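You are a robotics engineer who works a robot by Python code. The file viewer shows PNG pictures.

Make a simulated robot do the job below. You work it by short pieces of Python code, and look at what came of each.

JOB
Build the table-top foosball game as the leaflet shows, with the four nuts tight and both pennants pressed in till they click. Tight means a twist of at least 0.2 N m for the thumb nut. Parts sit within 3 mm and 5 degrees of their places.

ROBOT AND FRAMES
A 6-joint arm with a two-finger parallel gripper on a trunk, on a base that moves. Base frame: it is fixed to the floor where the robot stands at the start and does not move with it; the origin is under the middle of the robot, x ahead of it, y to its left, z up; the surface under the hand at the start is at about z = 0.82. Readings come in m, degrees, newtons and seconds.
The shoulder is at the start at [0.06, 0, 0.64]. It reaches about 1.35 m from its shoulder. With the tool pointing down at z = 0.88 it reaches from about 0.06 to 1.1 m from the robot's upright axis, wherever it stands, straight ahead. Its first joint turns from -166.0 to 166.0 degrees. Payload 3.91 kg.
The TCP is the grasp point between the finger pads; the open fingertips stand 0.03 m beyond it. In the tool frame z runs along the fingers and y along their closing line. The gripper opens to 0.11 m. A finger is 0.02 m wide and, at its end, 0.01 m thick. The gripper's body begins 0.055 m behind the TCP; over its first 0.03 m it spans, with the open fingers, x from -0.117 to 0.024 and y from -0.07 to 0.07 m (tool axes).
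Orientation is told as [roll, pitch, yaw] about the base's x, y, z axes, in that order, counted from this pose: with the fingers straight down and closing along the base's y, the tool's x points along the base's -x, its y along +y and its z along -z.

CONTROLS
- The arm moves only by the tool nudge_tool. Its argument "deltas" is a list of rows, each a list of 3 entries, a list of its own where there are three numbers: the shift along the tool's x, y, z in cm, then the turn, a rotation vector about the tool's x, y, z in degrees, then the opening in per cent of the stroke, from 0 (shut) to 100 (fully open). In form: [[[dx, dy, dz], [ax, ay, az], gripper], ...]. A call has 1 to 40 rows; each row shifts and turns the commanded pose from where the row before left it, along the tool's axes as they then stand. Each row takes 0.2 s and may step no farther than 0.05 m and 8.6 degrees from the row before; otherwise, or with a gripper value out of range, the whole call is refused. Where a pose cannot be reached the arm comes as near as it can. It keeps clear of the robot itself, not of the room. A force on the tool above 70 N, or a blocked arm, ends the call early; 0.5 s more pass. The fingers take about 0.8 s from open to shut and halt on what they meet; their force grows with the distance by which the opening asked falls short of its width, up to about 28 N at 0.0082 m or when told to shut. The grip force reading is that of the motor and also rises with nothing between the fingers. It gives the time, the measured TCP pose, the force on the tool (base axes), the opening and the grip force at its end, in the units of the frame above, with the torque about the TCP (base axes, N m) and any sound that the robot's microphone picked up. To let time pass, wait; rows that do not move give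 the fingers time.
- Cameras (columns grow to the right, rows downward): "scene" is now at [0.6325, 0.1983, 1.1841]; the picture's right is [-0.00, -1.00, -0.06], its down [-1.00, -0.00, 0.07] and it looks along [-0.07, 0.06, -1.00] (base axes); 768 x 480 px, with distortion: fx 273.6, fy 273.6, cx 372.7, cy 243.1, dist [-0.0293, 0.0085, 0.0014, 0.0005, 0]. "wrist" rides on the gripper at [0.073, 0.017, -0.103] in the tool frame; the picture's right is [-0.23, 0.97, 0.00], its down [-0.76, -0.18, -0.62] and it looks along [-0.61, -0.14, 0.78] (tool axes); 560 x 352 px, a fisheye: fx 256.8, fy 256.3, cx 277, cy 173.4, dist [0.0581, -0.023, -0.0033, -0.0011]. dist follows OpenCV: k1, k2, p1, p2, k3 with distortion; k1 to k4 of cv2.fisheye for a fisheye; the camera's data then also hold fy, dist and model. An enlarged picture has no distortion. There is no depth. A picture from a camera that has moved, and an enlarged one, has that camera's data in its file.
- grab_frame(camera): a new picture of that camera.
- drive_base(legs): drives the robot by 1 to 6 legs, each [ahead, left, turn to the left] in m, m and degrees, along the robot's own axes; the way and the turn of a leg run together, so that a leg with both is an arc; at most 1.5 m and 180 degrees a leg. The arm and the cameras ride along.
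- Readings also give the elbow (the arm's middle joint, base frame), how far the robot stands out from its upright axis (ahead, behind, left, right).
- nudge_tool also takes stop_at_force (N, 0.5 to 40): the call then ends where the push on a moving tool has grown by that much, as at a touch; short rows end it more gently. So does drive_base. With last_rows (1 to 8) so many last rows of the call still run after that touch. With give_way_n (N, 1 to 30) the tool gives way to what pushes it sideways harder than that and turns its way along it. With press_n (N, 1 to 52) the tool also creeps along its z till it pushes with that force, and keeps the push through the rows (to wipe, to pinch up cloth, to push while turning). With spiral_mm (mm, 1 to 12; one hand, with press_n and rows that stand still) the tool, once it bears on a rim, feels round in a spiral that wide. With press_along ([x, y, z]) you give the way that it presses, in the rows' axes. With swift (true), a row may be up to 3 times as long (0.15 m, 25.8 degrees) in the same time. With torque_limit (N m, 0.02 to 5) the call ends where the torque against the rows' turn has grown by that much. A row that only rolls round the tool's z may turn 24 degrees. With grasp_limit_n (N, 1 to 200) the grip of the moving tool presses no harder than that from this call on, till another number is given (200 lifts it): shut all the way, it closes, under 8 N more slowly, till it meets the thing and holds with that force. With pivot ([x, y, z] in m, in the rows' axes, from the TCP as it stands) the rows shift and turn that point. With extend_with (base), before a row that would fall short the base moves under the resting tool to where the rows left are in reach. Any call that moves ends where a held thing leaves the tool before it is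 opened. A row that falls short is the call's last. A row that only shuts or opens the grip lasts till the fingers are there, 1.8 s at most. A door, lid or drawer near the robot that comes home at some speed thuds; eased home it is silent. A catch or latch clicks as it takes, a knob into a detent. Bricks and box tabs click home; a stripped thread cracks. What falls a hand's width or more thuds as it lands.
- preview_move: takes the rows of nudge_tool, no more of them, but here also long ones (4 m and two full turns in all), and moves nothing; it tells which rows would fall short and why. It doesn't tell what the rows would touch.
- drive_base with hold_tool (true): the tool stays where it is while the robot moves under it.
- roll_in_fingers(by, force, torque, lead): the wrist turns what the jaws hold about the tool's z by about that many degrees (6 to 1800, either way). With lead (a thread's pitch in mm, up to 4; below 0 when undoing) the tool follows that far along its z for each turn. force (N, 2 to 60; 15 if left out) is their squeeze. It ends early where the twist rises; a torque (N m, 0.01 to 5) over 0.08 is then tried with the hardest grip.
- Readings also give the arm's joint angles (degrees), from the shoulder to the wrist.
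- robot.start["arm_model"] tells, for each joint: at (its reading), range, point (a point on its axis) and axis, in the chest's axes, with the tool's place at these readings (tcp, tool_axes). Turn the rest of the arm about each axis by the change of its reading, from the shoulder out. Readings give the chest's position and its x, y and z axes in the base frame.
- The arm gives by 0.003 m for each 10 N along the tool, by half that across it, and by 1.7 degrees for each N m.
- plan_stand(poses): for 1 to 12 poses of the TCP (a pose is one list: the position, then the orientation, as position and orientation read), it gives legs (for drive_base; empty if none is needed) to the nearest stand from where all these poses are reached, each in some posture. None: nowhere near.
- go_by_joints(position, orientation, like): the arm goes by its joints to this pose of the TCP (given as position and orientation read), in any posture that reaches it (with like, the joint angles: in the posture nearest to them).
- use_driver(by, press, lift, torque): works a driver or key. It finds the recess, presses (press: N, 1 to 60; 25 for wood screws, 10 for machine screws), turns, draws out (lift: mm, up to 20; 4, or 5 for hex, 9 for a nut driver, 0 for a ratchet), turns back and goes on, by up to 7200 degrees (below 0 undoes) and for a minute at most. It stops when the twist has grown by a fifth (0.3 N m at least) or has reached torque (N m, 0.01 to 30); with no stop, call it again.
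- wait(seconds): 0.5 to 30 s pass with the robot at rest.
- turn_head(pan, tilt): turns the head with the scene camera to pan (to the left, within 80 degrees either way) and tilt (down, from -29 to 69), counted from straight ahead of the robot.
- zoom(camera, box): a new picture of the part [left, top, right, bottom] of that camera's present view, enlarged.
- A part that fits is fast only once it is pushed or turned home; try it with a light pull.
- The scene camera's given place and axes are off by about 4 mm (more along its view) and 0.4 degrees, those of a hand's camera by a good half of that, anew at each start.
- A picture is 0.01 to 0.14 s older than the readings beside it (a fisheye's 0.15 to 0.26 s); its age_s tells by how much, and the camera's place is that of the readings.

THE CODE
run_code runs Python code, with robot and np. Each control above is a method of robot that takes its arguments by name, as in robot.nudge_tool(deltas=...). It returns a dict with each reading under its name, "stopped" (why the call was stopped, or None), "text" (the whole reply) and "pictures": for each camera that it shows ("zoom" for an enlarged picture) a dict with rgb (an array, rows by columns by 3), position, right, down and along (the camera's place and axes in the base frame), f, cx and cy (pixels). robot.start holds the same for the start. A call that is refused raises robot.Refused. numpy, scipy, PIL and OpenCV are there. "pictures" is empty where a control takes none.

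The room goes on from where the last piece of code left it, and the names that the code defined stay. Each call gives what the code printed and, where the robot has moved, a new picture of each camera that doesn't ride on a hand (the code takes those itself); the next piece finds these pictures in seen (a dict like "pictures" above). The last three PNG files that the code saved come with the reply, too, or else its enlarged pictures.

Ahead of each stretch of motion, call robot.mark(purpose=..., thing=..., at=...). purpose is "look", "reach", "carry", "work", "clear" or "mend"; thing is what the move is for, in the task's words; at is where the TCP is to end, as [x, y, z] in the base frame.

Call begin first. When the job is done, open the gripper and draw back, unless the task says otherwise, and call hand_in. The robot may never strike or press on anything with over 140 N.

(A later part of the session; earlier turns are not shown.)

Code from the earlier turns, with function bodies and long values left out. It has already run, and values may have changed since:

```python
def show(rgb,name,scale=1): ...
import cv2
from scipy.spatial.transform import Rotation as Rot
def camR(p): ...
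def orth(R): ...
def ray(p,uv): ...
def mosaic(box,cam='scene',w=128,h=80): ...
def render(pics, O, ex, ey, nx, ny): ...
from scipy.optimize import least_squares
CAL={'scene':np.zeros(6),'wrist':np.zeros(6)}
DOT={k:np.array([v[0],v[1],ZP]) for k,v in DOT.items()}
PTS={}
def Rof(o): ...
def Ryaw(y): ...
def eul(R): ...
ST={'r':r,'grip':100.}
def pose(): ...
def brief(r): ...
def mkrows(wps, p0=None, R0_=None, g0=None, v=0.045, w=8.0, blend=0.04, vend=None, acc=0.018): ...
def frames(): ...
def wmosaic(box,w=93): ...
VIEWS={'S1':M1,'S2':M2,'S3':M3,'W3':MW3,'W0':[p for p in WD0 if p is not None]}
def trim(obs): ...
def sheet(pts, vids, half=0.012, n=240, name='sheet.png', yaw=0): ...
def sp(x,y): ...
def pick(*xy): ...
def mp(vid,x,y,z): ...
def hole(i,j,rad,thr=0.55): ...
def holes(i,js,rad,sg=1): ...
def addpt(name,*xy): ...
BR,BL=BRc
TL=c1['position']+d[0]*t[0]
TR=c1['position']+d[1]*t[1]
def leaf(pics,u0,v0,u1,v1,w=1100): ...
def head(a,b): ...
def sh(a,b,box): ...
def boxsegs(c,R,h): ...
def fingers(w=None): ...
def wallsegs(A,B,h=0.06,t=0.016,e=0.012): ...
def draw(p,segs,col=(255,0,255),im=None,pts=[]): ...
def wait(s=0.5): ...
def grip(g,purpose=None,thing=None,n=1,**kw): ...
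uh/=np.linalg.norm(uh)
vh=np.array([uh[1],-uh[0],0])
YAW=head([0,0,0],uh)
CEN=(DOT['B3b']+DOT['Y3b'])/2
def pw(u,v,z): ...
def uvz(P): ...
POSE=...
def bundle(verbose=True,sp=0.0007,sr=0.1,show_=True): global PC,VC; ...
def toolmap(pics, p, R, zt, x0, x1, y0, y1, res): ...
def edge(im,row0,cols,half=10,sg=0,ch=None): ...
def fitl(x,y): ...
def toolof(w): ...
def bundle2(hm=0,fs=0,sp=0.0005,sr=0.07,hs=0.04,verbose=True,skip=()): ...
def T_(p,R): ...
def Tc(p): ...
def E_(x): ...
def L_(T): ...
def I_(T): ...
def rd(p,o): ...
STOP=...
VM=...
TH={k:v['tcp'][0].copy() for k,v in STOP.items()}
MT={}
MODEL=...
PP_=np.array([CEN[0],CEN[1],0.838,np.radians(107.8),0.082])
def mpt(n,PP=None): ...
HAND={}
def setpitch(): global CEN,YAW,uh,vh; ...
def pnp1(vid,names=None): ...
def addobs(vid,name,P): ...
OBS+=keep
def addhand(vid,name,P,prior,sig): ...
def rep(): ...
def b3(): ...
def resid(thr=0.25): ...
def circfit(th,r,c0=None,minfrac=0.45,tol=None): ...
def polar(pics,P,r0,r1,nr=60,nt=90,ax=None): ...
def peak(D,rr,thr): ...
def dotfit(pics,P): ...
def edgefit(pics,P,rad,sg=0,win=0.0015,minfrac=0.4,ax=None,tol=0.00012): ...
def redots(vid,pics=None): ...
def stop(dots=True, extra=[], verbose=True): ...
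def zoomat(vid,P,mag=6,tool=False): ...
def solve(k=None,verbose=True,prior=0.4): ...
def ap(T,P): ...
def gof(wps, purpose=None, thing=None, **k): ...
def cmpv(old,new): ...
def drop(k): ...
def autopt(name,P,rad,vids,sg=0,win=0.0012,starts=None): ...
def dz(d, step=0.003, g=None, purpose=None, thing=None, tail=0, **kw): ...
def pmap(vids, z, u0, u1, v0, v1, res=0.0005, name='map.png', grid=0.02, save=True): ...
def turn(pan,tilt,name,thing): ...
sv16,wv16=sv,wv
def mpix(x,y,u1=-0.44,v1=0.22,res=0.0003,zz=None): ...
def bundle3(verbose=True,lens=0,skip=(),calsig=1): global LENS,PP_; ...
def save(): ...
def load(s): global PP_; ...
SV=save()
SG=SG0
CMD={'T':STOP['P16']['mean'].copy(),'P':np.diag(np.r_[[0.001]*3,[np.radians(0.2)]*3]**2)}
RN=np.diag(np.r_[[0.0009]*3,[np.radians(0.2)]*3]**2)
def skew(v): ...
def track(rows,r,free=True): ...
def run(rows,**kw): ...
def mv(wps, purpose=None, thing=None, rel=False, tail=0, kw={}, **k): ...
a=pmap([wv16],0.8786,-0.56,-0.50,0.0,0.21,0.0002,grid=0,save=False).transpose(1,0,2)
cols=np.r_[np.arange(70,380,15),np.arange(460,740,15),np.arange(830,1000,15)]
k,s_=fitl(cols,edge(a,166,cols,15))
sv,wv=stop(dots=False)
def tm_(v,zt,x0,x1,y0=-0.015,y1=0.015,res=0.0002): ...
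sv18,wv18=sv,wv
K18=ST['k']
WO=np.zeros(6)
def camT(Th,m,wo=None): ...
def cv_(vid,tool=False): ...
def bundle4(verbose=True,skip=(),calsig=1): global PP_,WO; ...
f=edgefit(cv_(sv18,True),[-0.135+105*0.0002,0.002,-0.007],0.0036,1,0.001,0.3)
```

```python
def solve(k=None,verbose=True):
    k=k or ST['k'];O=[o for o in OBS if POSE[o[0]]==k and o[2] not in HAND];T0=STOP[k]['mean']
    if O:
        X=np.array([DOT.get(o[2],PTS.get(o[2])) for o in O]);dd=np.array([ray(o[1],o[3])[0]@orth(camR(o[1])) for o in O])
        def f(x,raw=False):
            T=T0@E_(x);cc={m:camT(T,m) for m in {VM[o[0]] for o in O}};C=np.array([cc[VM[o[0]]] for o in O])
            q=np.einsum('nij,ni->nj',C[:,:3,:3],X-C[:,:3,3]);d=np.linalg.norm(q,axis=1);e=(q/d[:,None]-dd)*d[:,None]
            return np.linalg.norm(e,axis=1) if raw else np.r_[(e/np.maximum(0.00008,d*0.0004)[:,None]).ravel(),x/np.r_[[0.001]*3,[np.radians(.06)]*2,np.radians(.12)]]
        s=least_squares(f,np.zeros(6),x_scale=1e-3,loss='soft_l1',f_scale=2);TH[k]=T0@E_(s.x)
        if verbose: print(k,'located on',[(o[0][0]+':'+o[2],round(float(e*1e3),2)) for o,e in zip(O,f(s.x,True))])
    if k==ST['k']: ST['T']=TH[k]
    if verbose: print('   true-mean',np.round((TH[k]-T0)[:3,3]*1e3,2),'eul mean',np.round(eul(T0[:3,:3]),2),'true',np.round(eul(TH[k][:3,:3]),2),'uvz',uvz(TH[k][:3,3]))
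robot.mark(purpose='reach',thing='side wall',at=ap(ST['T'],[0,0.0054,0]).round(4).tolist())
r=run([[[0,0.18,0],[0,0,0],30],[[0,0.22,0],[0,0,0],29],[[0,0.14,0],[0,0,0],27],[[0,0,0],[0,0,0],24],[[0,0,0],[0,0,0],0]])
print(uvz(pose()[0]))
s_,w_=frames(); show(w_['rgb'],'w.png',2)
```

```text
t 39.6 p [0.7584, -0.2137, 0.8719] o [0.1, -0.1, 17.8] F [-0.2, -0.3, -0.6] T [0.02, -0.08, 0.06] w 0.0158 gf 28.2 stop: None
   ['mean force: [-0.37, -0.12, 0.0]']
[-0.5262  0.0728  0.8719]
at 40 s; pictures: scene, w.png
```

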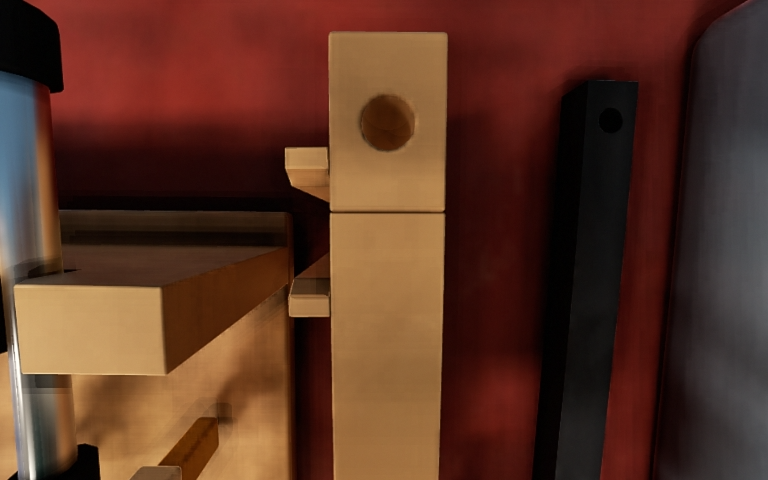

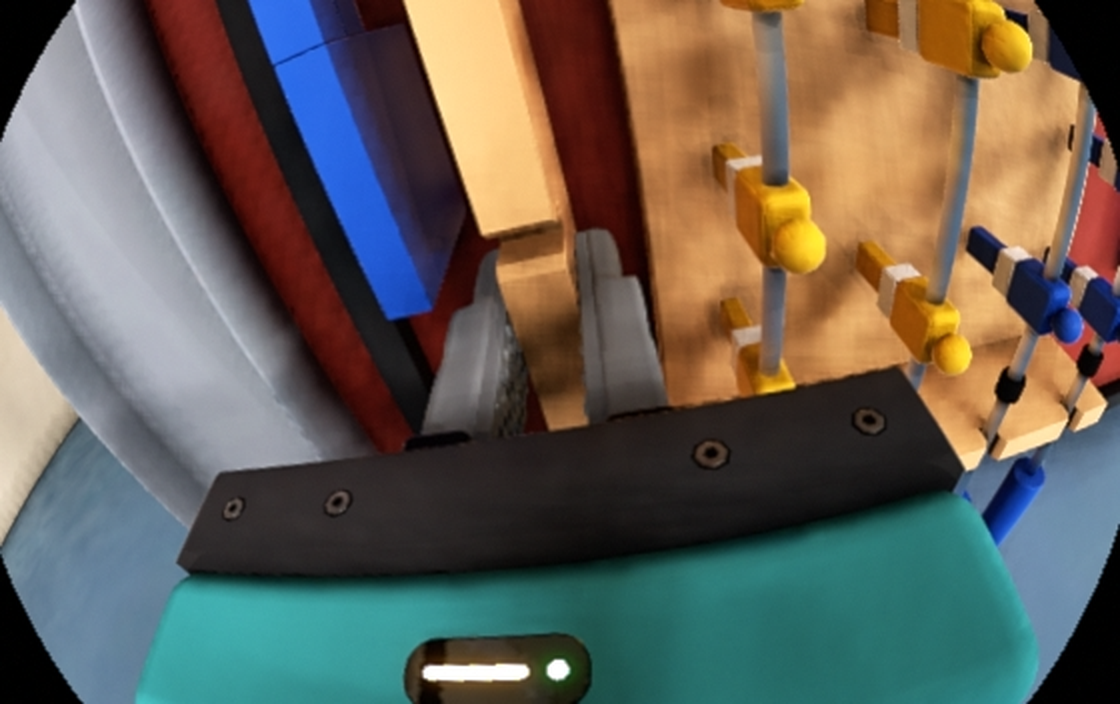

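```python
p=CMD['T'][:3,3]
r=mv([([p[0],p[1],1.02],None,0),(pw(0.066,0.107,1.005),YAW,0),(pw(0.066,0.108,0.992),YAW,0)],'carry','side wall',blend=0.045,acc=0.014,vend=0.010)
wait(); sv,wv=stop()
VIEWS[sv]+=mosaic([280,0,480,480]); VIEWS[wv]+=wmosaic([180,0,350,230])
show(np.vstack([tm_(sv,-0.007,-0.135,0.085),tm_(wv,-0.007,-0.135,0.085)]),'t.png')
show(VIEWS[wv][0]['rgb'],'w.png',2)
```

```text
t 44.8 p [0.6105, 0.3596, 0.9924] o [0.3, -0.1, 107.6] F [0.0, 0.1, -1.6] T [0.13, 0.01, 0.01] w 0.0158 gf 27.6 stop: None
   rows 20 err mm [-0.4 -1.3  0.4] deg [ 0.    0.32 -0.2 ] uvz [0.0649 0.1072 0.9924] j7 -74.4
t 45.3 p [0.6105, 0.3595, 0.9923] o [0.3, -0.1, 107.6] F [0.7, 1.1, -1.8] T [0.12, 0.06, -0.01] w 0.0158 gf 27.9 stop: None
   ['mean force: [0.03, 0.07, -2.53]']
P19 located on [('S:Y2b', 0.03), ('S:B3a', 0.05), ('S:B3b', 0.06), ('S:B3c', 0.14), ('W:Y2a', 0.05), ('W:Y2b', 0.03), ('W:B3a', 0.08), ('W:B3b', 0.04), ('W:B3c', 0.04)]
   true-mean [-0.11  0.69 -0.05] eul mean [  0.36  -0.11 107.6 ] true [  0.33  -0.12 107.58] uvz [0.0655 0.1079 0.9918]
at 45 s; pictures: scene, t.png, w.png
```

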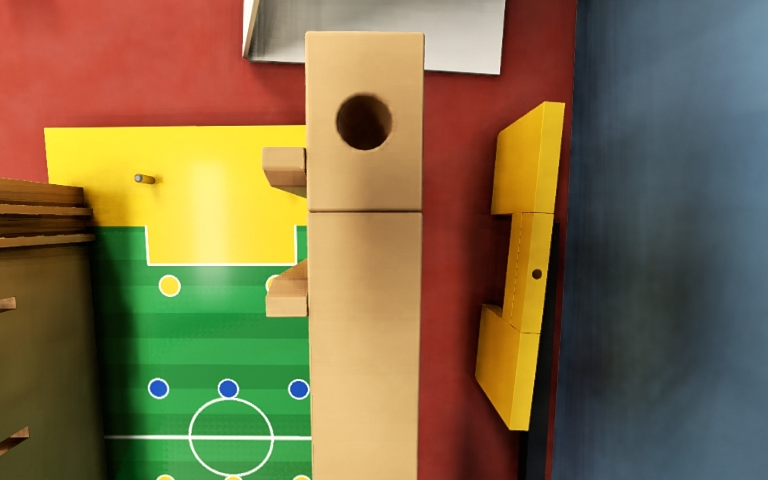

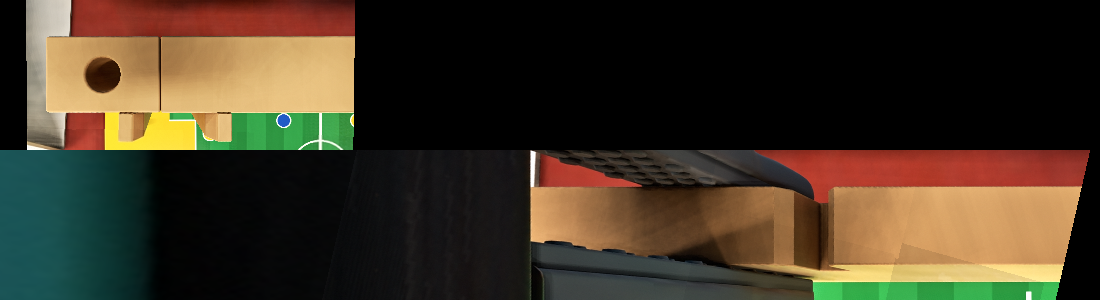

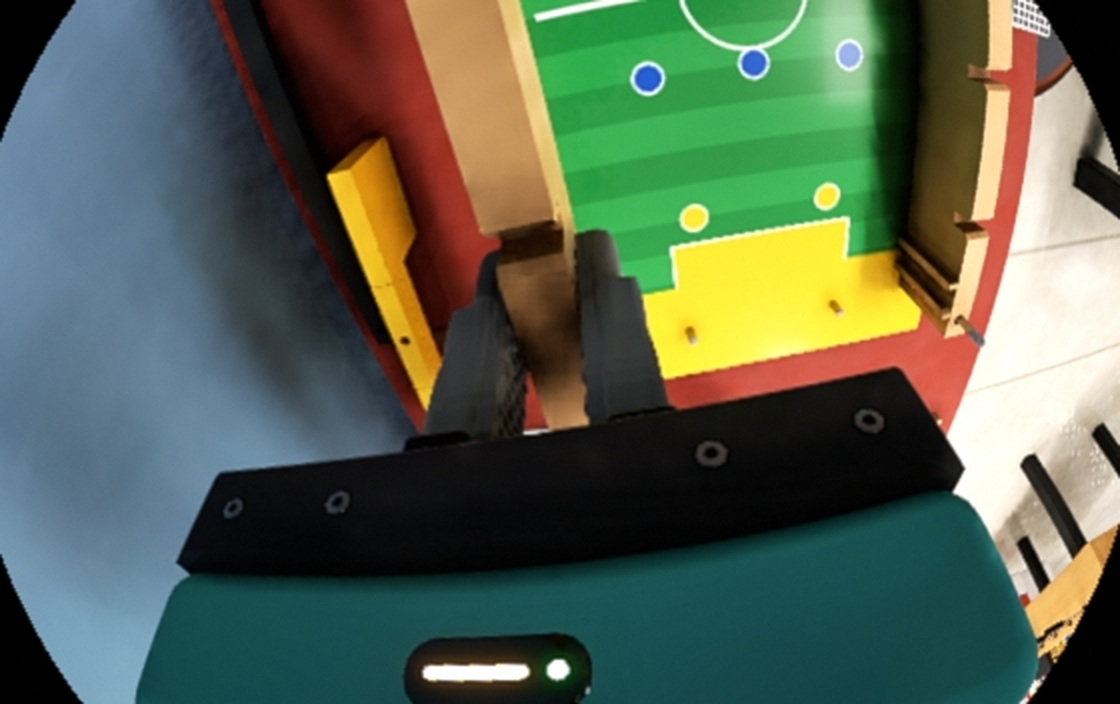

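```python
zt=-0.006
a=tm_(sv,zt,-0.135,-0.065,res=0.0001);b=tm_(wv,zt,0.0,0.08,res=0.0001)
cols=np.r_[np.arange(110,220,10),np.arange(340,420,10),np.arange(500,690,10)]
k1,_=fitl(cols,edge(a,72,cols,12));k2,_=fitl(cols,edge(a,227,cols,12))
print('S edges',np.polyval(k1,350)*.1-15,np.polyval(k2,350)*.1-15,np.degrees([k1[0],k2[0]]))
cols=np.arange(340,760,10);k3,_=fitl(cols,edge(b,73,cols,12));print('W edge',np.polyval(k3,550)*.1-15,np.degrees(k3[0]))
f=edgefit(cv_(sv,True),[-0.1146,0,zt],0.0037,1,0.001,0.3);print(f)
h1=f[0].copy(); sl=((np.polyval(k3,550)-np.polyval(k1,350))*1e-4)/(0.055+0.1); print('slope',np.degrees(sl))
h2=h1+[0.36,0.36*sl,0];T=ST['T']
for h in(h1,h2): print(uvz(ap(T,h)),uvz(ap(T,h+[0,0,0.06])))
VIEWS[sv]+=mosaic([460,80,600,450]); VIEWS[wv]+=wmosaic([150,50,240,230]); sv19,wv19=sv,wv
show(np.vstack([a,b[:,:700]]),'t.png')
```

```text
S edges -7.88201472537972 7.656237645880935 [-0.14655245 -0.00421935]
W edge -8.008651516778855 -0.12306352028284671
(array([-1.14885360e-01, -4.77334587e-05, -6.00000000e-03]), np.float64(0.003628323105636083), np.float64(0.8888888888888888), np.float64(6.401232917807989e-05))
slope -0.04681131405321997
[0.1804 0.1084 0.998 ] [0.1805 0.1081 0.938 ]
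[-0.1796  0.1073  0.9973] [-0.1795  0.107   0.9373]
at 45 s; pictures: t.png
```

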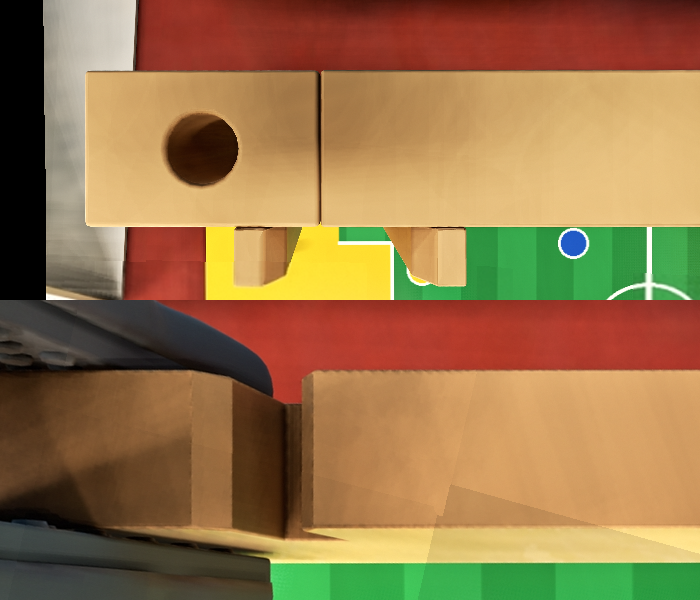

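```python
T=ST['T'];R=Rot.from_euler('z',0.17,degrees=True).as_matrix()@T[:3,:3]
tg=T[:3,3]-0.0005*uh+0.0002*vh
r=mv([([tg[0],tg[1],T[2,3]-0.008],R,0),([tg[0],tg[1],CEN[2]+0.06-0.006-0.001],R,0)],'carry','side wall',rel=True,blend=0.002,v=0.005,acc=0.003,kw=dict(stop_at_force=8))
wait(); sv,wv=stop()
show(VIEWS[wv][0]['rgb'],'w.png',2)
```

```text
t 50.4 p [0.612, 0.3591, 0.8984] o [0.4, 0.2, 107.7] F [-1.7, 1.1, -3.4] T [-0.04, -0.04, 0.21] w 0.0159 gf 28.2 stop: stopped in row 22: the force on the tool changed by as much as was asked; the commanded pose now lies on the row's line, as far along as the tool got
   ["stopped in row 22: the force on the tool changed by as much as was asked; the commanded pose now lies on the row's line, as far along as the tool got"]
   rows 22 err mm [ 0.7 -0.9  7.1] deg [-0.33 -0.03 -0.05] uvz [0.0639 0.1085 0.8984] j7 -74.6
t 50.9 p [0.6127, 0.3599, 0.898] o [0.2, 0.2, 107.7] F [-1.5, 5.3, -3.9] T [0.13, 0.03, -0.01] w 0.0158 gf 28.1 stop: None
   ['mean force: [-1.52, 3.69, -3.87]']
P20 located on [('S:Y2a', 0.15), ('W:Y2a', 0.06), ('W:Y2b', 0.12), ('W:B3a', 0.02), ('W:B3b', 0.03), ('W:B3c', 0.13), ('W:Y3b', 0.03), ('W:Y3c', 0.04)]
   true-mean [-0.24 -0.33  0.31] eul mean [  0.18   0.21 107.74] true [  0.27   0.21 107.67] uvz [0.0644 0.1085 0.8991]
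at 51 s; pictures: scene, w.png
```

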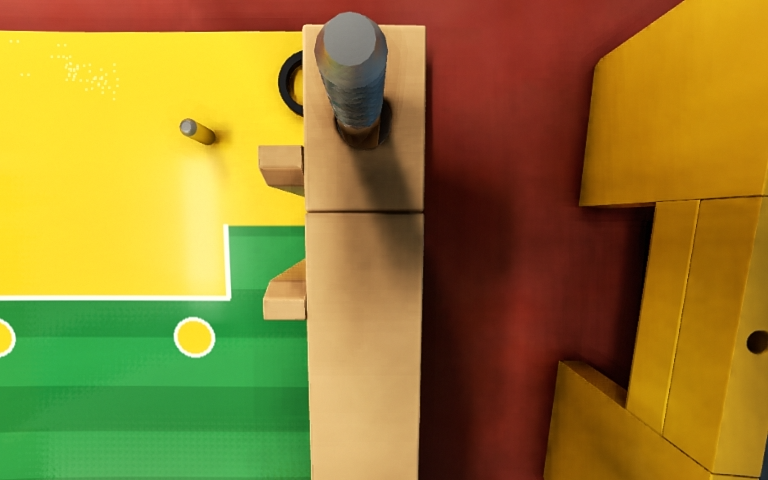

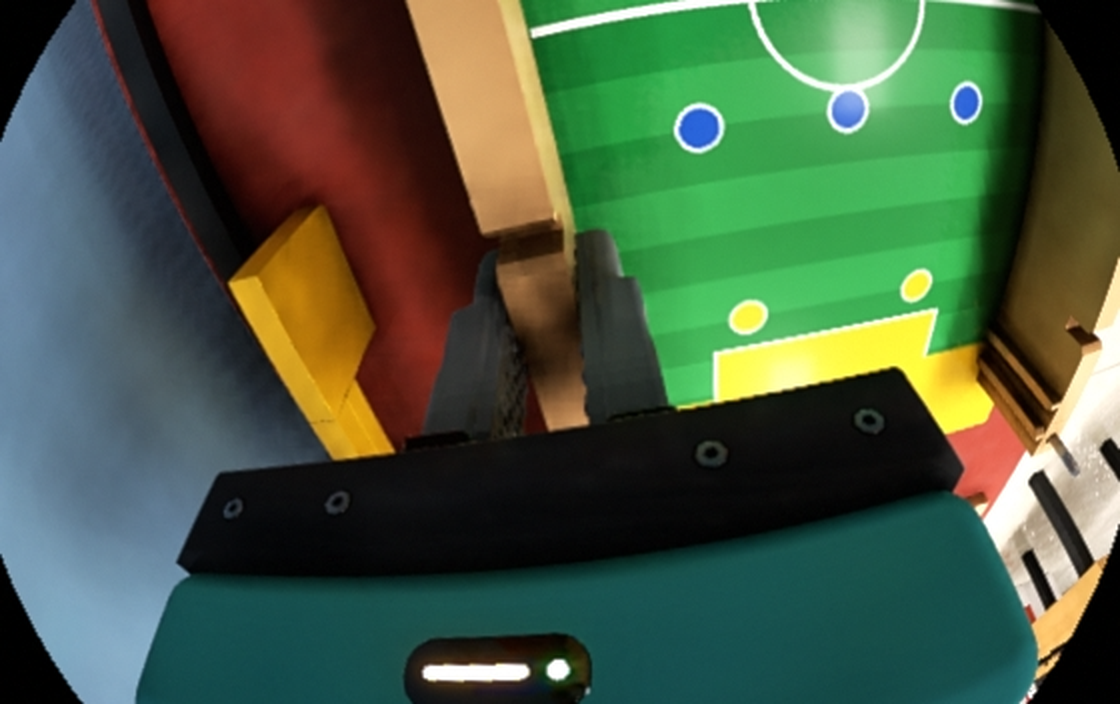

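```python
T=ST['T'];tg=T[:3,3]+0.0008*uh-0.0002*vh
r=mv([([tg[0],tg[1],T[2,3]-0.002],None,0),([tg[0],tg[1],CEN[2]+0.06-0.006-0.0015],None,0)],'carry','side wall',rel=True,blend=0.0005,v=0.002,acc=0.002,tail=2,kw=dict(stop_at_force=14))
wait(); sv,wv=stop()
show(VIEWS[wv][0]['rgb'],'w.png',2)
```

```text
t 52.4 p [0.6111, 0.3593, 0.8907] o [0.0, 0.4, 107.7] F [-0.5, 0.1, -1.5] T [-0.06, 0.0, -0.01] w 0.0159 gf 28.1 stop: None
   ['mean force: [-0.68, 0.16, -1.67]']
   rows 7 err mm [-0.3 -0.9 -0.1] deg [-0.1  -0.31  0.03] uvz [0.0644 0.1077 0.8907] j7 -74.3
t 52.9 p [0.611, 0.3594, 0.8908] o [0.1, 0.3, 107.8] F [-0.8, 0.5, -0.2] T [-0.15, -0.06, -0.01] w 0.0158 gf 27.7 stop: None
   ['mean force: [0.31, -0.28, -0.81]']
P21 located on [('S:Y2a', 0.09), ('W:Y2a', 0.05), ('W:Y2b', 0.06), ('W:B3a', 0.06), ('W:B3b', 0.03), ('W:B3c', 0.1), ('W:Y3b', 0.02), ('W:Y3c', 0.05)]
   true-mean [0.03 0.17 0.03] eul mean [5.0000e-02 3.3000e-01 1.0774e+02] true [1.0000e-02 3.3000e-01 1.0768e+02] uvz [0.065  0.1083 0.8914]
at 53 s; pictures: scene, w.png
```

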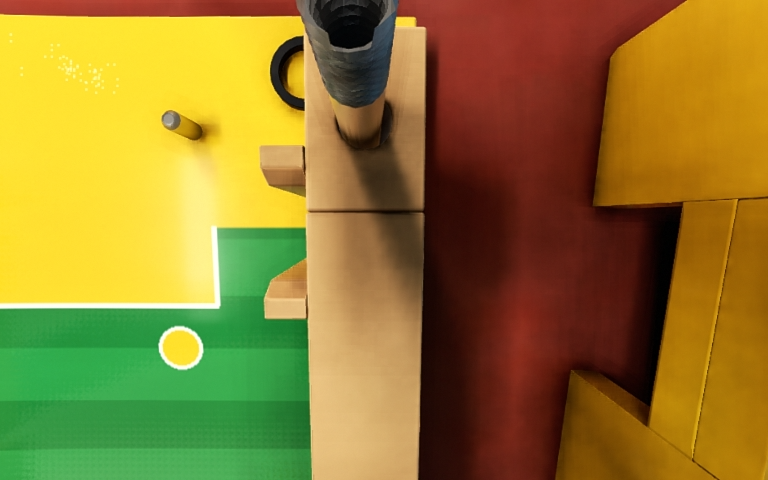

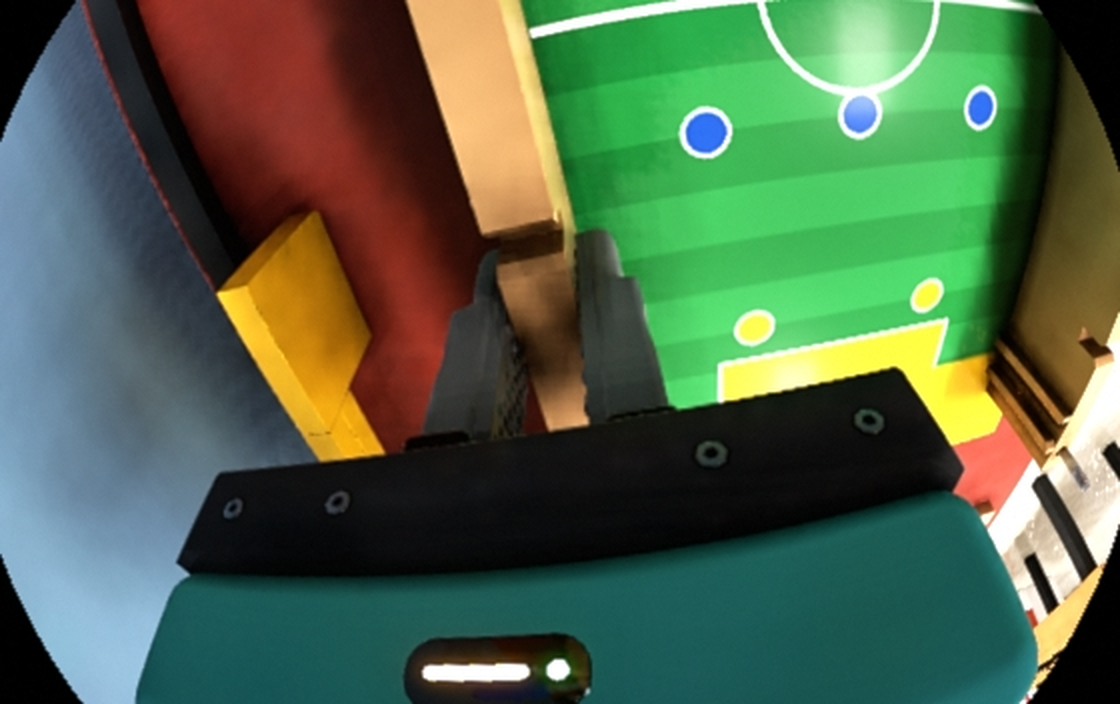

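```python
VIEWS[sv]+=mosaic([520,0,768,480]); VIEWS[wv]+=wmosaic([30,60,220,240]); sv21,wv21=sv,wv
ZT_=CEN[2]-0.018
def vplane(vid,v,u0,u1,z0,z1,res=0.001):
    return render(cv_(vid),pw(u1,v,z1),-uh*res,np.array([0,0,-res]),int((u1-u0)/res),int((z1-z0)/res))
def hp(im):
    g=cv2.cvtColor(im,7).astype(np.float32); return cv2.GaussianBlur(g,(0,0),1.5)-cv2.GaussianBlur(g,(0,0),8)
for va,vb,box in[('S3',sv19,(0.05,0.25,0.87,0.92)),('S1','S3',(0.0,0.3,0.88,1.0)),(sv16,'S3',(-0.62,-0.42,0.86,0.91))]:
    out=[]
    for v in np.arange(0.24,0.40,0.002):
        a=vplane(va,v,*box);b=vplane(vb,v,*box);m=cv2.erode(((a.sum(2)>0)&(b.sum(2)>0)).astype(np.uint8),np.ones((15,15)))>0
        if m.sum()>500: out.append((np.corrcoef(hp(a)[m],hp(b)[m])[0,1],round(v,3),int(m.sum())))
    print(va,vb,[(round(c,2),v,n) for c,v,n in sorted(out)[::-1][:4]])
ims=[pmap([v],ZT_+0.06,-0.02,0.30,0.14,0.27,0.0003,grid=0.02,save=False) for v in(sv19,wv19,'S3')]
show(np.vstack(ims),'m1.png')
ims=[pmap([v],ZT_+0.012,-0.25,0.25,0.14,0.28,0.0004,grid=0.02,save=False) for v in('S1','S3','W3')]
show(np.vstack(ims),'m2.png')
```

```text
S3 S19 [(np.float64(0.53), np.float64(0.342), 551), (np.float64(0.49), np.float64(0.28), 6781), (np.float64(0.49), np.float64(0.282), 6548), (np.float64(0.47), np.float64(0.284), 6304)]
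S1 S3 [(np.float64(0.81), np.float64(0.242), 11044), (np.float64(0.76), np.float64(0.24), 11649), (np.float64(0.55), np.float64(0.244), 10421), (np.float64(0.33), np.float64(0.252), 7965)]
S16 S3 [(np.float64(0.62), np.float64(0.278), 10000), (np.float64(0.57), np.float64(0.28), 10000), (np.float64(0.57), np.float64(0.276), 10000), (np.float64(0.53), np.float64(0.272), 10000)]
at 53 s; pictures: m1.png, m2.png
```

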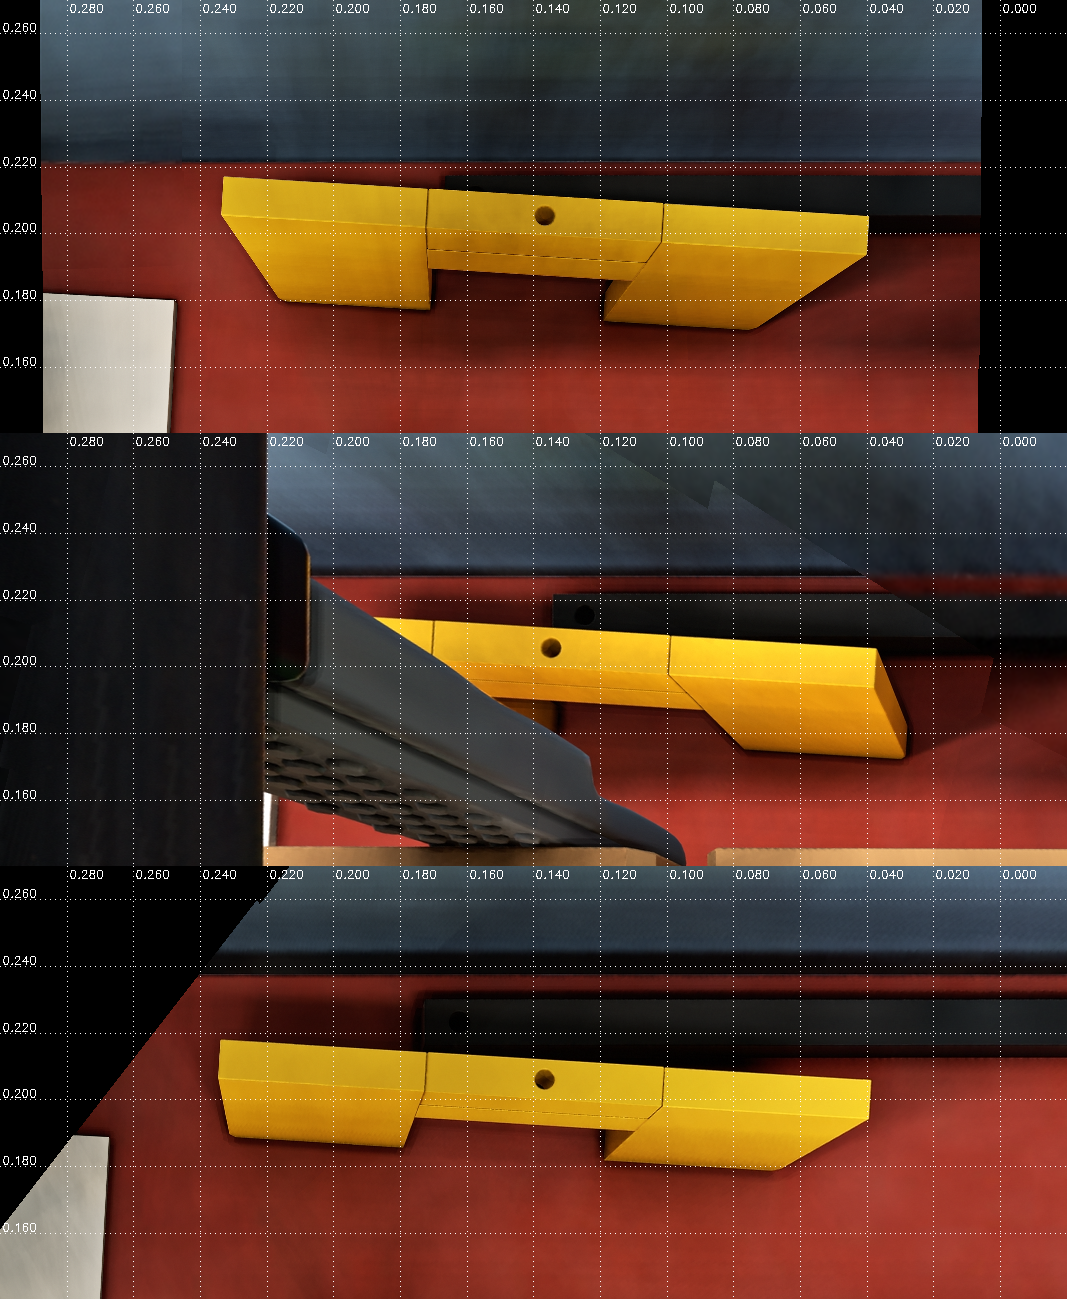

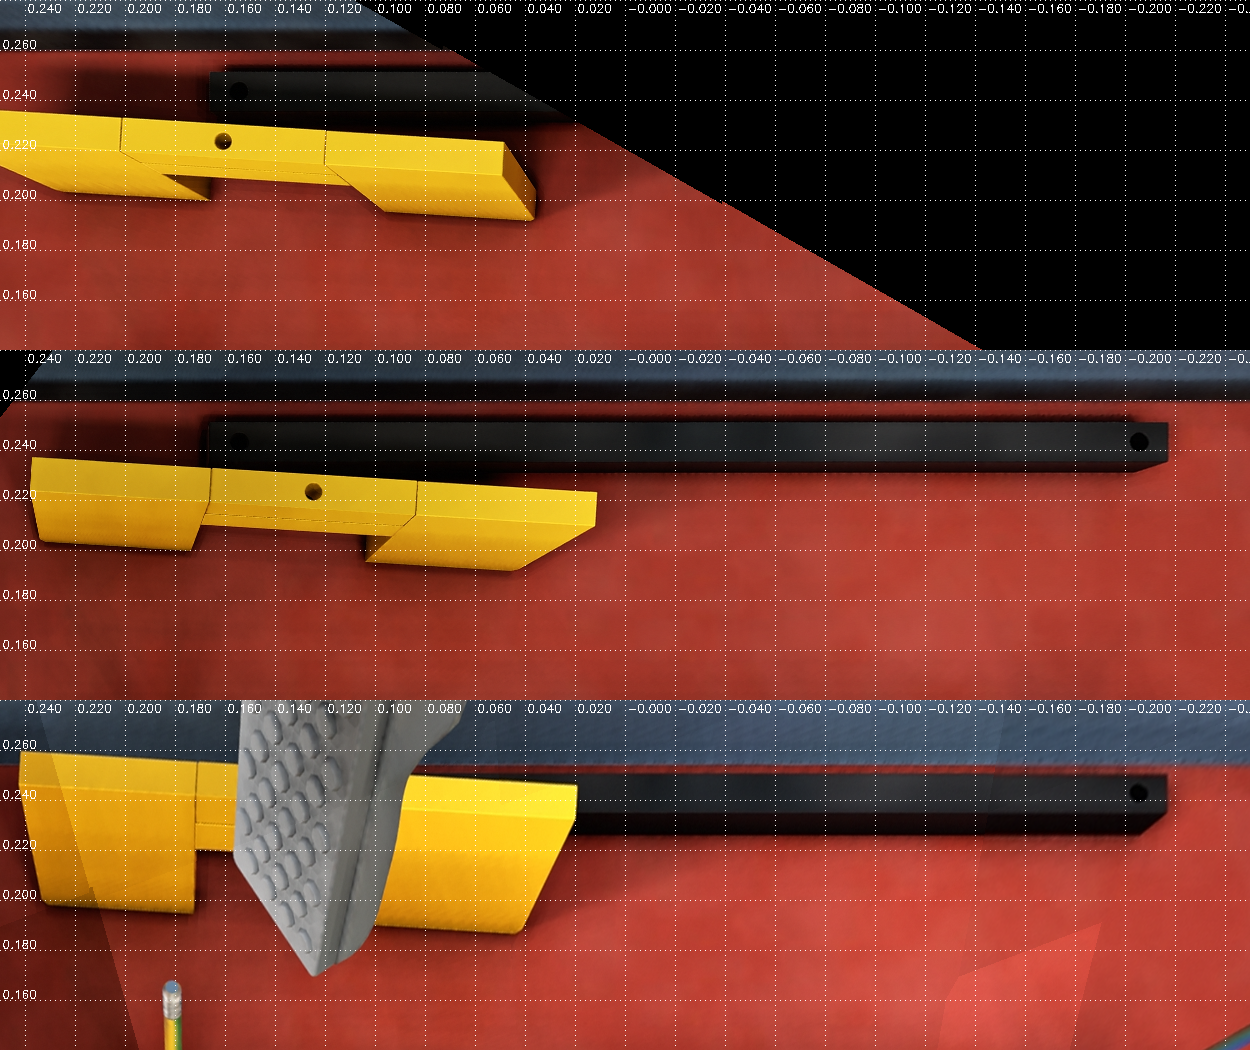

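```python
q=cv_(wv21,True)[0]
for uv in[(218,472),(895,368),(178,568),(963,470),(185,580),(955,492),(1035,660),(135,700),(408,440),(678,410),(450,318),(637,280)]:
    d=ray(q,np.array(uv)/2)[0]
    print(uv,[np.round((q['position']+d*(x-q['position'][0])/d[0])*1e3,1).tolist() for x in(0.01,0.017,0.024)])
print(ST['r']['text'].split('\n')[-6:],ST['r']['position'])
print('leaflet',[uvz(P) for P in(TL,TR,BL,BR)])
VIEWS[sv19]=VIEWS[sv19]
for va,vb,box in[(sv19,'W3',(0.1,0.3,0.86,0.93)),(sv19,'S3',(0.05,0.28,0.86,0.915)),(sv16,'S3',(-0.65,-0.42,0.85,0.91)),(sv16,'W16',(-0.65,-0.42,0.85,0.91)),('S3','W3',(-0.2,0.1,0.86,0.96))]:
    out=[]
    for v in np.arange(0.262,0.30,0.001):
        a=vplane(va,v,*box);b=vplane(vb,v,*box);m=cv2.erode(((a.sum(2)>0)&(b.sum(2)>0)).astype(np.uint8),np.ones((15,15)))>0
        if m.sum()>500: out.append((np.corrcoef(hp(a)[m],hp(b)[m])[0,1],round(v,3),int(m.sum())))
    print(va,vb,[(round(float(c),2),float(v),n) for c,v,n in sorted(out)[::-1][:4]])
autopt('yeH',pw(0.1365,0.2055,ZT_+0.06),0.0029,[sv19,wv19,'S3','S1',sv21],1,0.002)
show(np.vstack([vplane(v,0.279,-0.1,0.3,0.82,0.96,0.0005) for v in(sv19,'S3','W3')]),'m1.png')
```

```text
(218, 472) [[10.0, -74.0, -43.6], [17.0, -63.9, -50.1], [24.0, -53.9, -56.7]]
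(895, 368) [[10.0, 63.7, -44.0], [17.0, 58.6, -50.5], [24.0, 53.4, -57.0]]
(178, 568) [[10.0, -72.4, -68.5], [17.0, -62.5, -72.3], [24.0, -52.7, -76.1]]
(963, 470) [[10.0, 64.2, -67.4], [17.0, 59.0, -71.3], [24.0, 53.8, -75.3]]
(185, 580) [[10.0, -68.7, -71.0], [17.0, -59.2, -74.6], [24.0, -49.8, -78.1]]
(955, 492) [[10.0, 60.9, -70.5], [17.0, 56.1, -74.1], [24.0, 51.3, -77.7]]
(1035, 660) [[10.0, 61.6, -98.0], [17.0, 56.7, -98.6], [24.0, 51.8, -99.1]]
(135, 700) [[10.0, -70.9, -97.0], [17.0, -61.2, -97.6], [24.0, -51.5, -98.3]]
(408, 440) [[10.0, -25.6, -40.8], [17.0, -20.9, -47.6], [24.0, -16.2, -54.5]]
(678, 410) [[10.0, 23.8, -43.7], [17.0, 23.0, -50.2], [24.0, 22.3, -56.8]]
(450, 318) [[10.0, -23.4, -1.8], [17.0, -19.0, -13.0], [24.0, -14.5, -24.1]]
(637, 280) [[10.0, 22.3, -1.1], [17.0, 21.7, -12.4], [24.0, 21.1, -23.6]]
['elbow: [0.1579, 0.0655, 1.2219]', 'robot x, y, heading: [0.0021, 0.0012, -0.0]', 'stands out: [0.677, 0.305, 0.487, 0.305]', 'chest position: [0.0611, 0.0023, 0.6389]', 'chest axes: [[1.0, 0.0, -0.0032], [0.0, 1.0, -0.0015], [0.0032, 0.0015, 1.0]]', 'head pan, tilt: [0.0, 5.0]'] [0.611, 0.3594, 0.8908]
leaflet [array([0.6999, 0.1881, 1.0841]), array([0.2779, 0.1647, 1.0837]), array([0.7187, 0.0378, 0.818 ]), array([0.2966, 0.0151, 0.818 ])]
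S19 W3 [(0.19, 0.263, 10733), (0.18, 0.262, 10835), (0.18, 0.264, 10626), (0.17, 0.265, 10514)]
S19 S3 [(0.48, 0.281, 7750), (0.48, 0.28, 7788), (0.47, 0.279, 7832), (0.47, 0.282, 7706)]
S16 S3 [(0.55, 0.289, 13800), (0.54, 0.29, 13800), (0.54, 0.291, 13800), (0.53, 0.276, 13800)]
S16 W16 [(0.05, 0.299, 13800), (0.04, 0.27, 13800), (0.04, 0.269, 13800), (0.03, 0.271, 13800)]
S3 W3 [(0.29, 0.265, 29700), (0.29, 0.266, 29700), (0.28, 0.264, 29700), (0.27, 0.267, 29700)]
yeH S19 2.91 0.86 | yeH W19 2.96 0.84 | yeH S3 2.98 0.98 | yeH S1 2.97 1.0 | yeH S21 none
[0.6836 0.4581 0.8781] [0.1363 0.2069 0.8781] [0.08, 0.05, 0.05, 0.13]
at 53 s; pictures: m1.png
```

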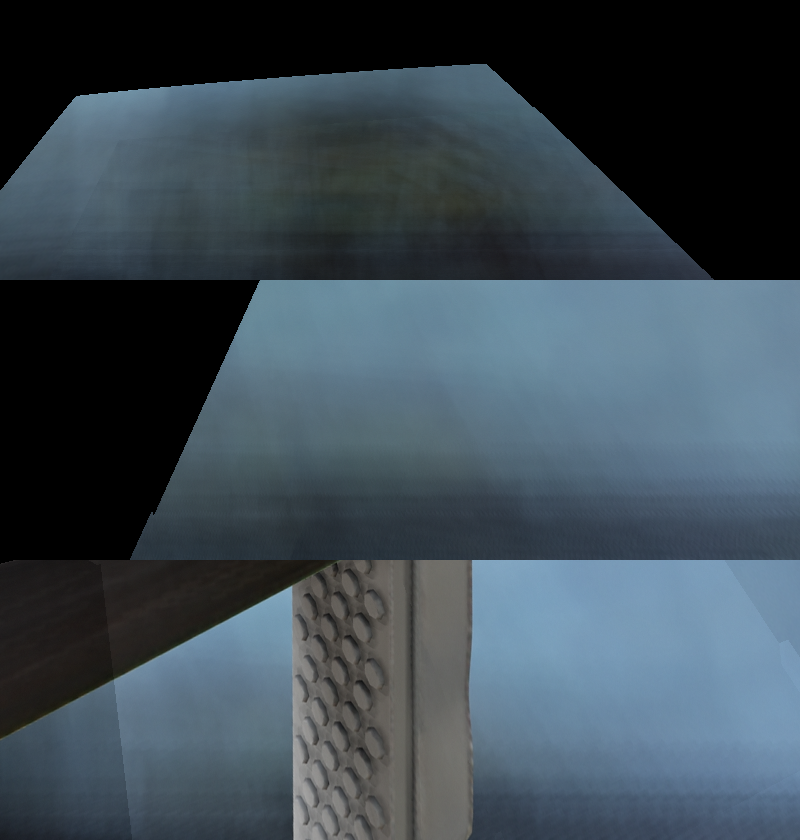

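```python
ims=[pmap([v],0.0,-3.2,-1.2,0.1,0.5,0.0016,grid=0.1,save=False) for v in('S2','S3',sv16)]
show(np.vstack(ims),'m1.png')
ims=[pmap([v],0.879,-0.40,-0.28,0.18,0.30,0.0003,grid=0.02,save=False) for v in('S3',sv16,wv16)]
show(np.hstack(ims),'m2.png')
```

```text
at 53 s; pictures: m1.png, m2.png
```

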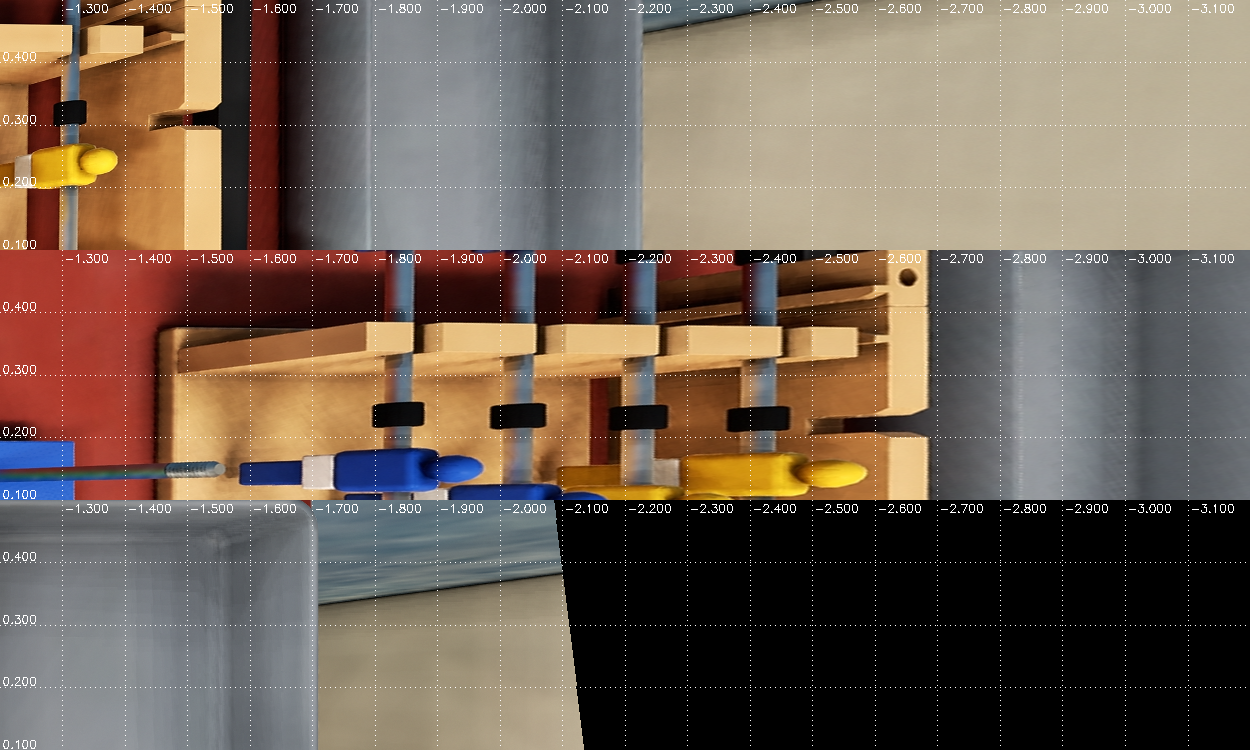

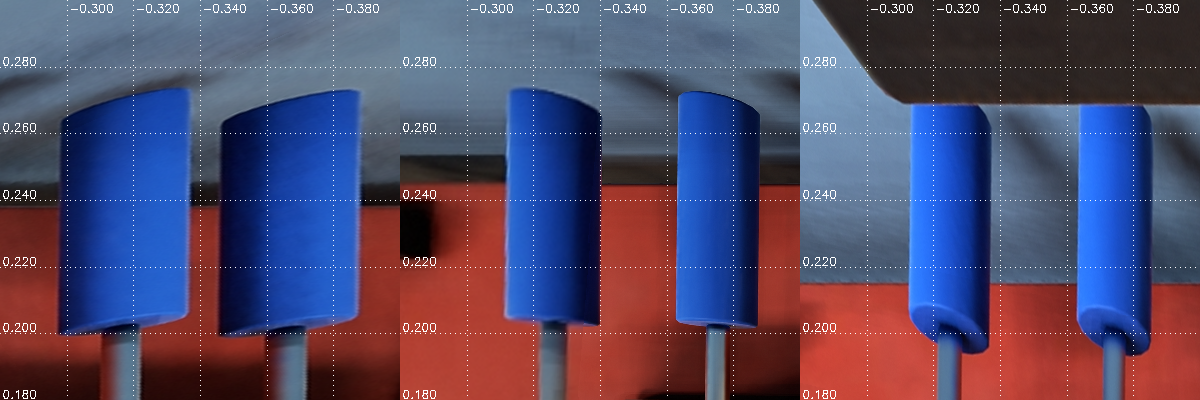

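```python
ZT_=0.818
r=grip(30,'clear','side wall')
def lean(R,axis,deg): return Rot.from_rotvec(np.array(axis)*np.radians(deg)).as_matrix()@R
Ry=lean(Ryaw(YAW-3.46),uh,-3)
c=PTS['yeH'];p=CMD['T'][:3,3]
r=mv([([p[0],p[1],0.955],None,30),([c[0],c[1],0.945]-0.003*vh,Ry,30),([c[0],c[1],0.915]-0.002*vh,Ry,30)],'reach','yellow end wall',blend=0.018,acc=0.010,vend=0.007)
print(r['text'].split('\n')[-6:-1])
wait(); sv,wv=stop()
zoomat(wv,c);zoomat(sv,c+0.097*uh)
autopt('tmp',c,0.00295,[wv],1,0.002); OBS[:]=[o for o in OBS if o[2]!='tmp']
f=edgefit(cv_(wv),c,0.00295,1,0.002); print(None if f is None else (uvz(f[0]),I_(ST['T'])@np.r_[f[0],1]))
show(VIEWS[wv][0]['rgb'],'w.png',2)
```

```text
t 53.5 p [0.6112, 0.3596, 0.8905] o [0.1, -0.2, 107.8] F [0.0, -0.2, 0.0] T [0.0, -0.03, 0.01] w 0.0326 gf 0.1 stop: None
   ['mean force: [0.03, -0.03, -0.48]']
t 56.0 p [0.6811, 0.4569, 0.9167] o [-2.7, 0.0, 104.3] F [0.1, -0.4, -0.3] T [0.02, 0.01, 0.0] w 0.0326 gf 0.0 stop: None
   rows 10 err mm [-0.6 -0.5  1.7] deg [-0.25  0.24 -0.04] uvz [0.1359 0.2042 0.9167] j7 -67.5
["joints allow a turn about the tool's z of: [240.0, -100.0]", 'robot x, y, heading: [0.0021, 0.0012, -0.0]', 'stands out: [0.739, 0.305, 0.582, 0.305]', 'chest position: [0.0614, 0.0026, 0.6388]', 'chest axes: [[1.0, 0.0, -0.0037], [0.0, 1.0, -0.0021], [0.0037, 0.0021, 1.0]]']
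t 56.5 p [0.6813, 0.457, 0.9164] o [-2.8, 0.0, 104.3] F [0.3, -0.2, -0.7] T [-0.05, 0.02, 0.03] w 0.0326 gf 0.0 stop: None
   ['mean force: [0.19, -0.11, -0.14]']
P22 located on [('W:Y2a', 0.03), ('W:Y2b', 0.02), ('W:B3a', 0.04), ('W:B3b', 0.05)]
   true-mean [ 0.04 -0.11  0.22] eul mean [-2.750e+00 -4.000e-02  1.043e+02] true [-2.770e+00 -3.000e-02  1.043e+02] uvz [0.1355 0.2047 0.9164]
tmp W22 none

None
at 56 s; pictures: scene, w.png
```

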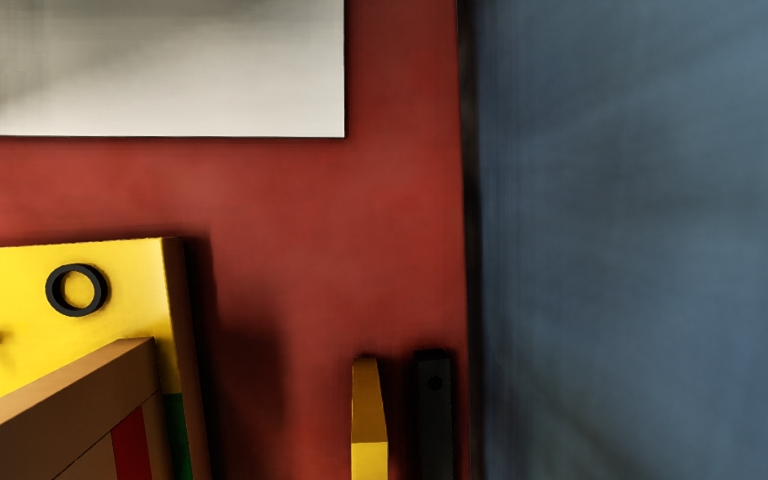

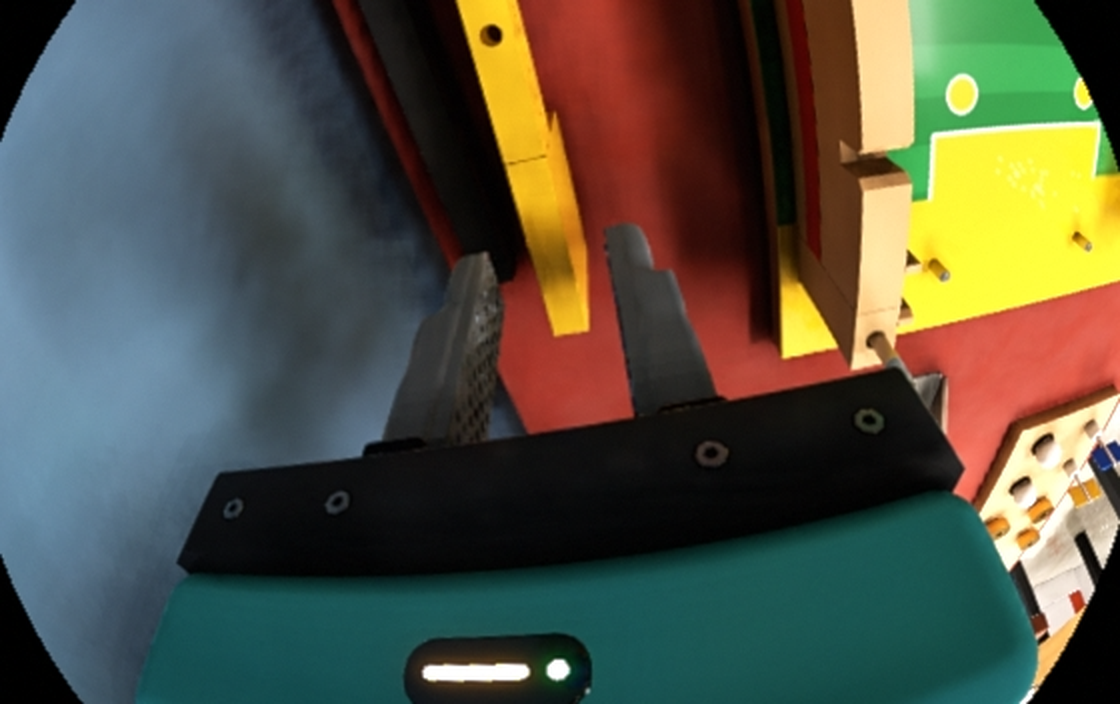

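```python
VIEWS[wv]+=wmosaic([190,0,320,190]); VIEWS[sv]+=mosaic([320,330,480,480]); sv22,wv22=sv,wv
ims=[pmap([v],0.8781,0.03,0.21,0.17,0.25,0.00015,grid=0.02,save=False) for v in(sv,wv)]
show(np.vstack(ims),'m1.png')
for u0 in(0.066,0.070,0.074):
  for v0 in(0.2,0.204,0.208):
    f=edgefit(cv_(wv),pw(u0,v0,0.8781),0.00295,1,0.002)
    if f is not None and f[2]>0.7: print(uvz(f[0]),f[1:])
```

```text
[0.0679 0.2032 0.8781] (np.float64(0.002991566721261794), np.float64(0.9111111111111111), np.float64(4.9688800874557125e-05))
[0.0679 0.2032 0.8781] (np.float64(0.0029904365973626268), np.float64(0.9222222222222223), np.float64(5.1165150127982734e-05))
at 56 s; pictures: m1.png
```

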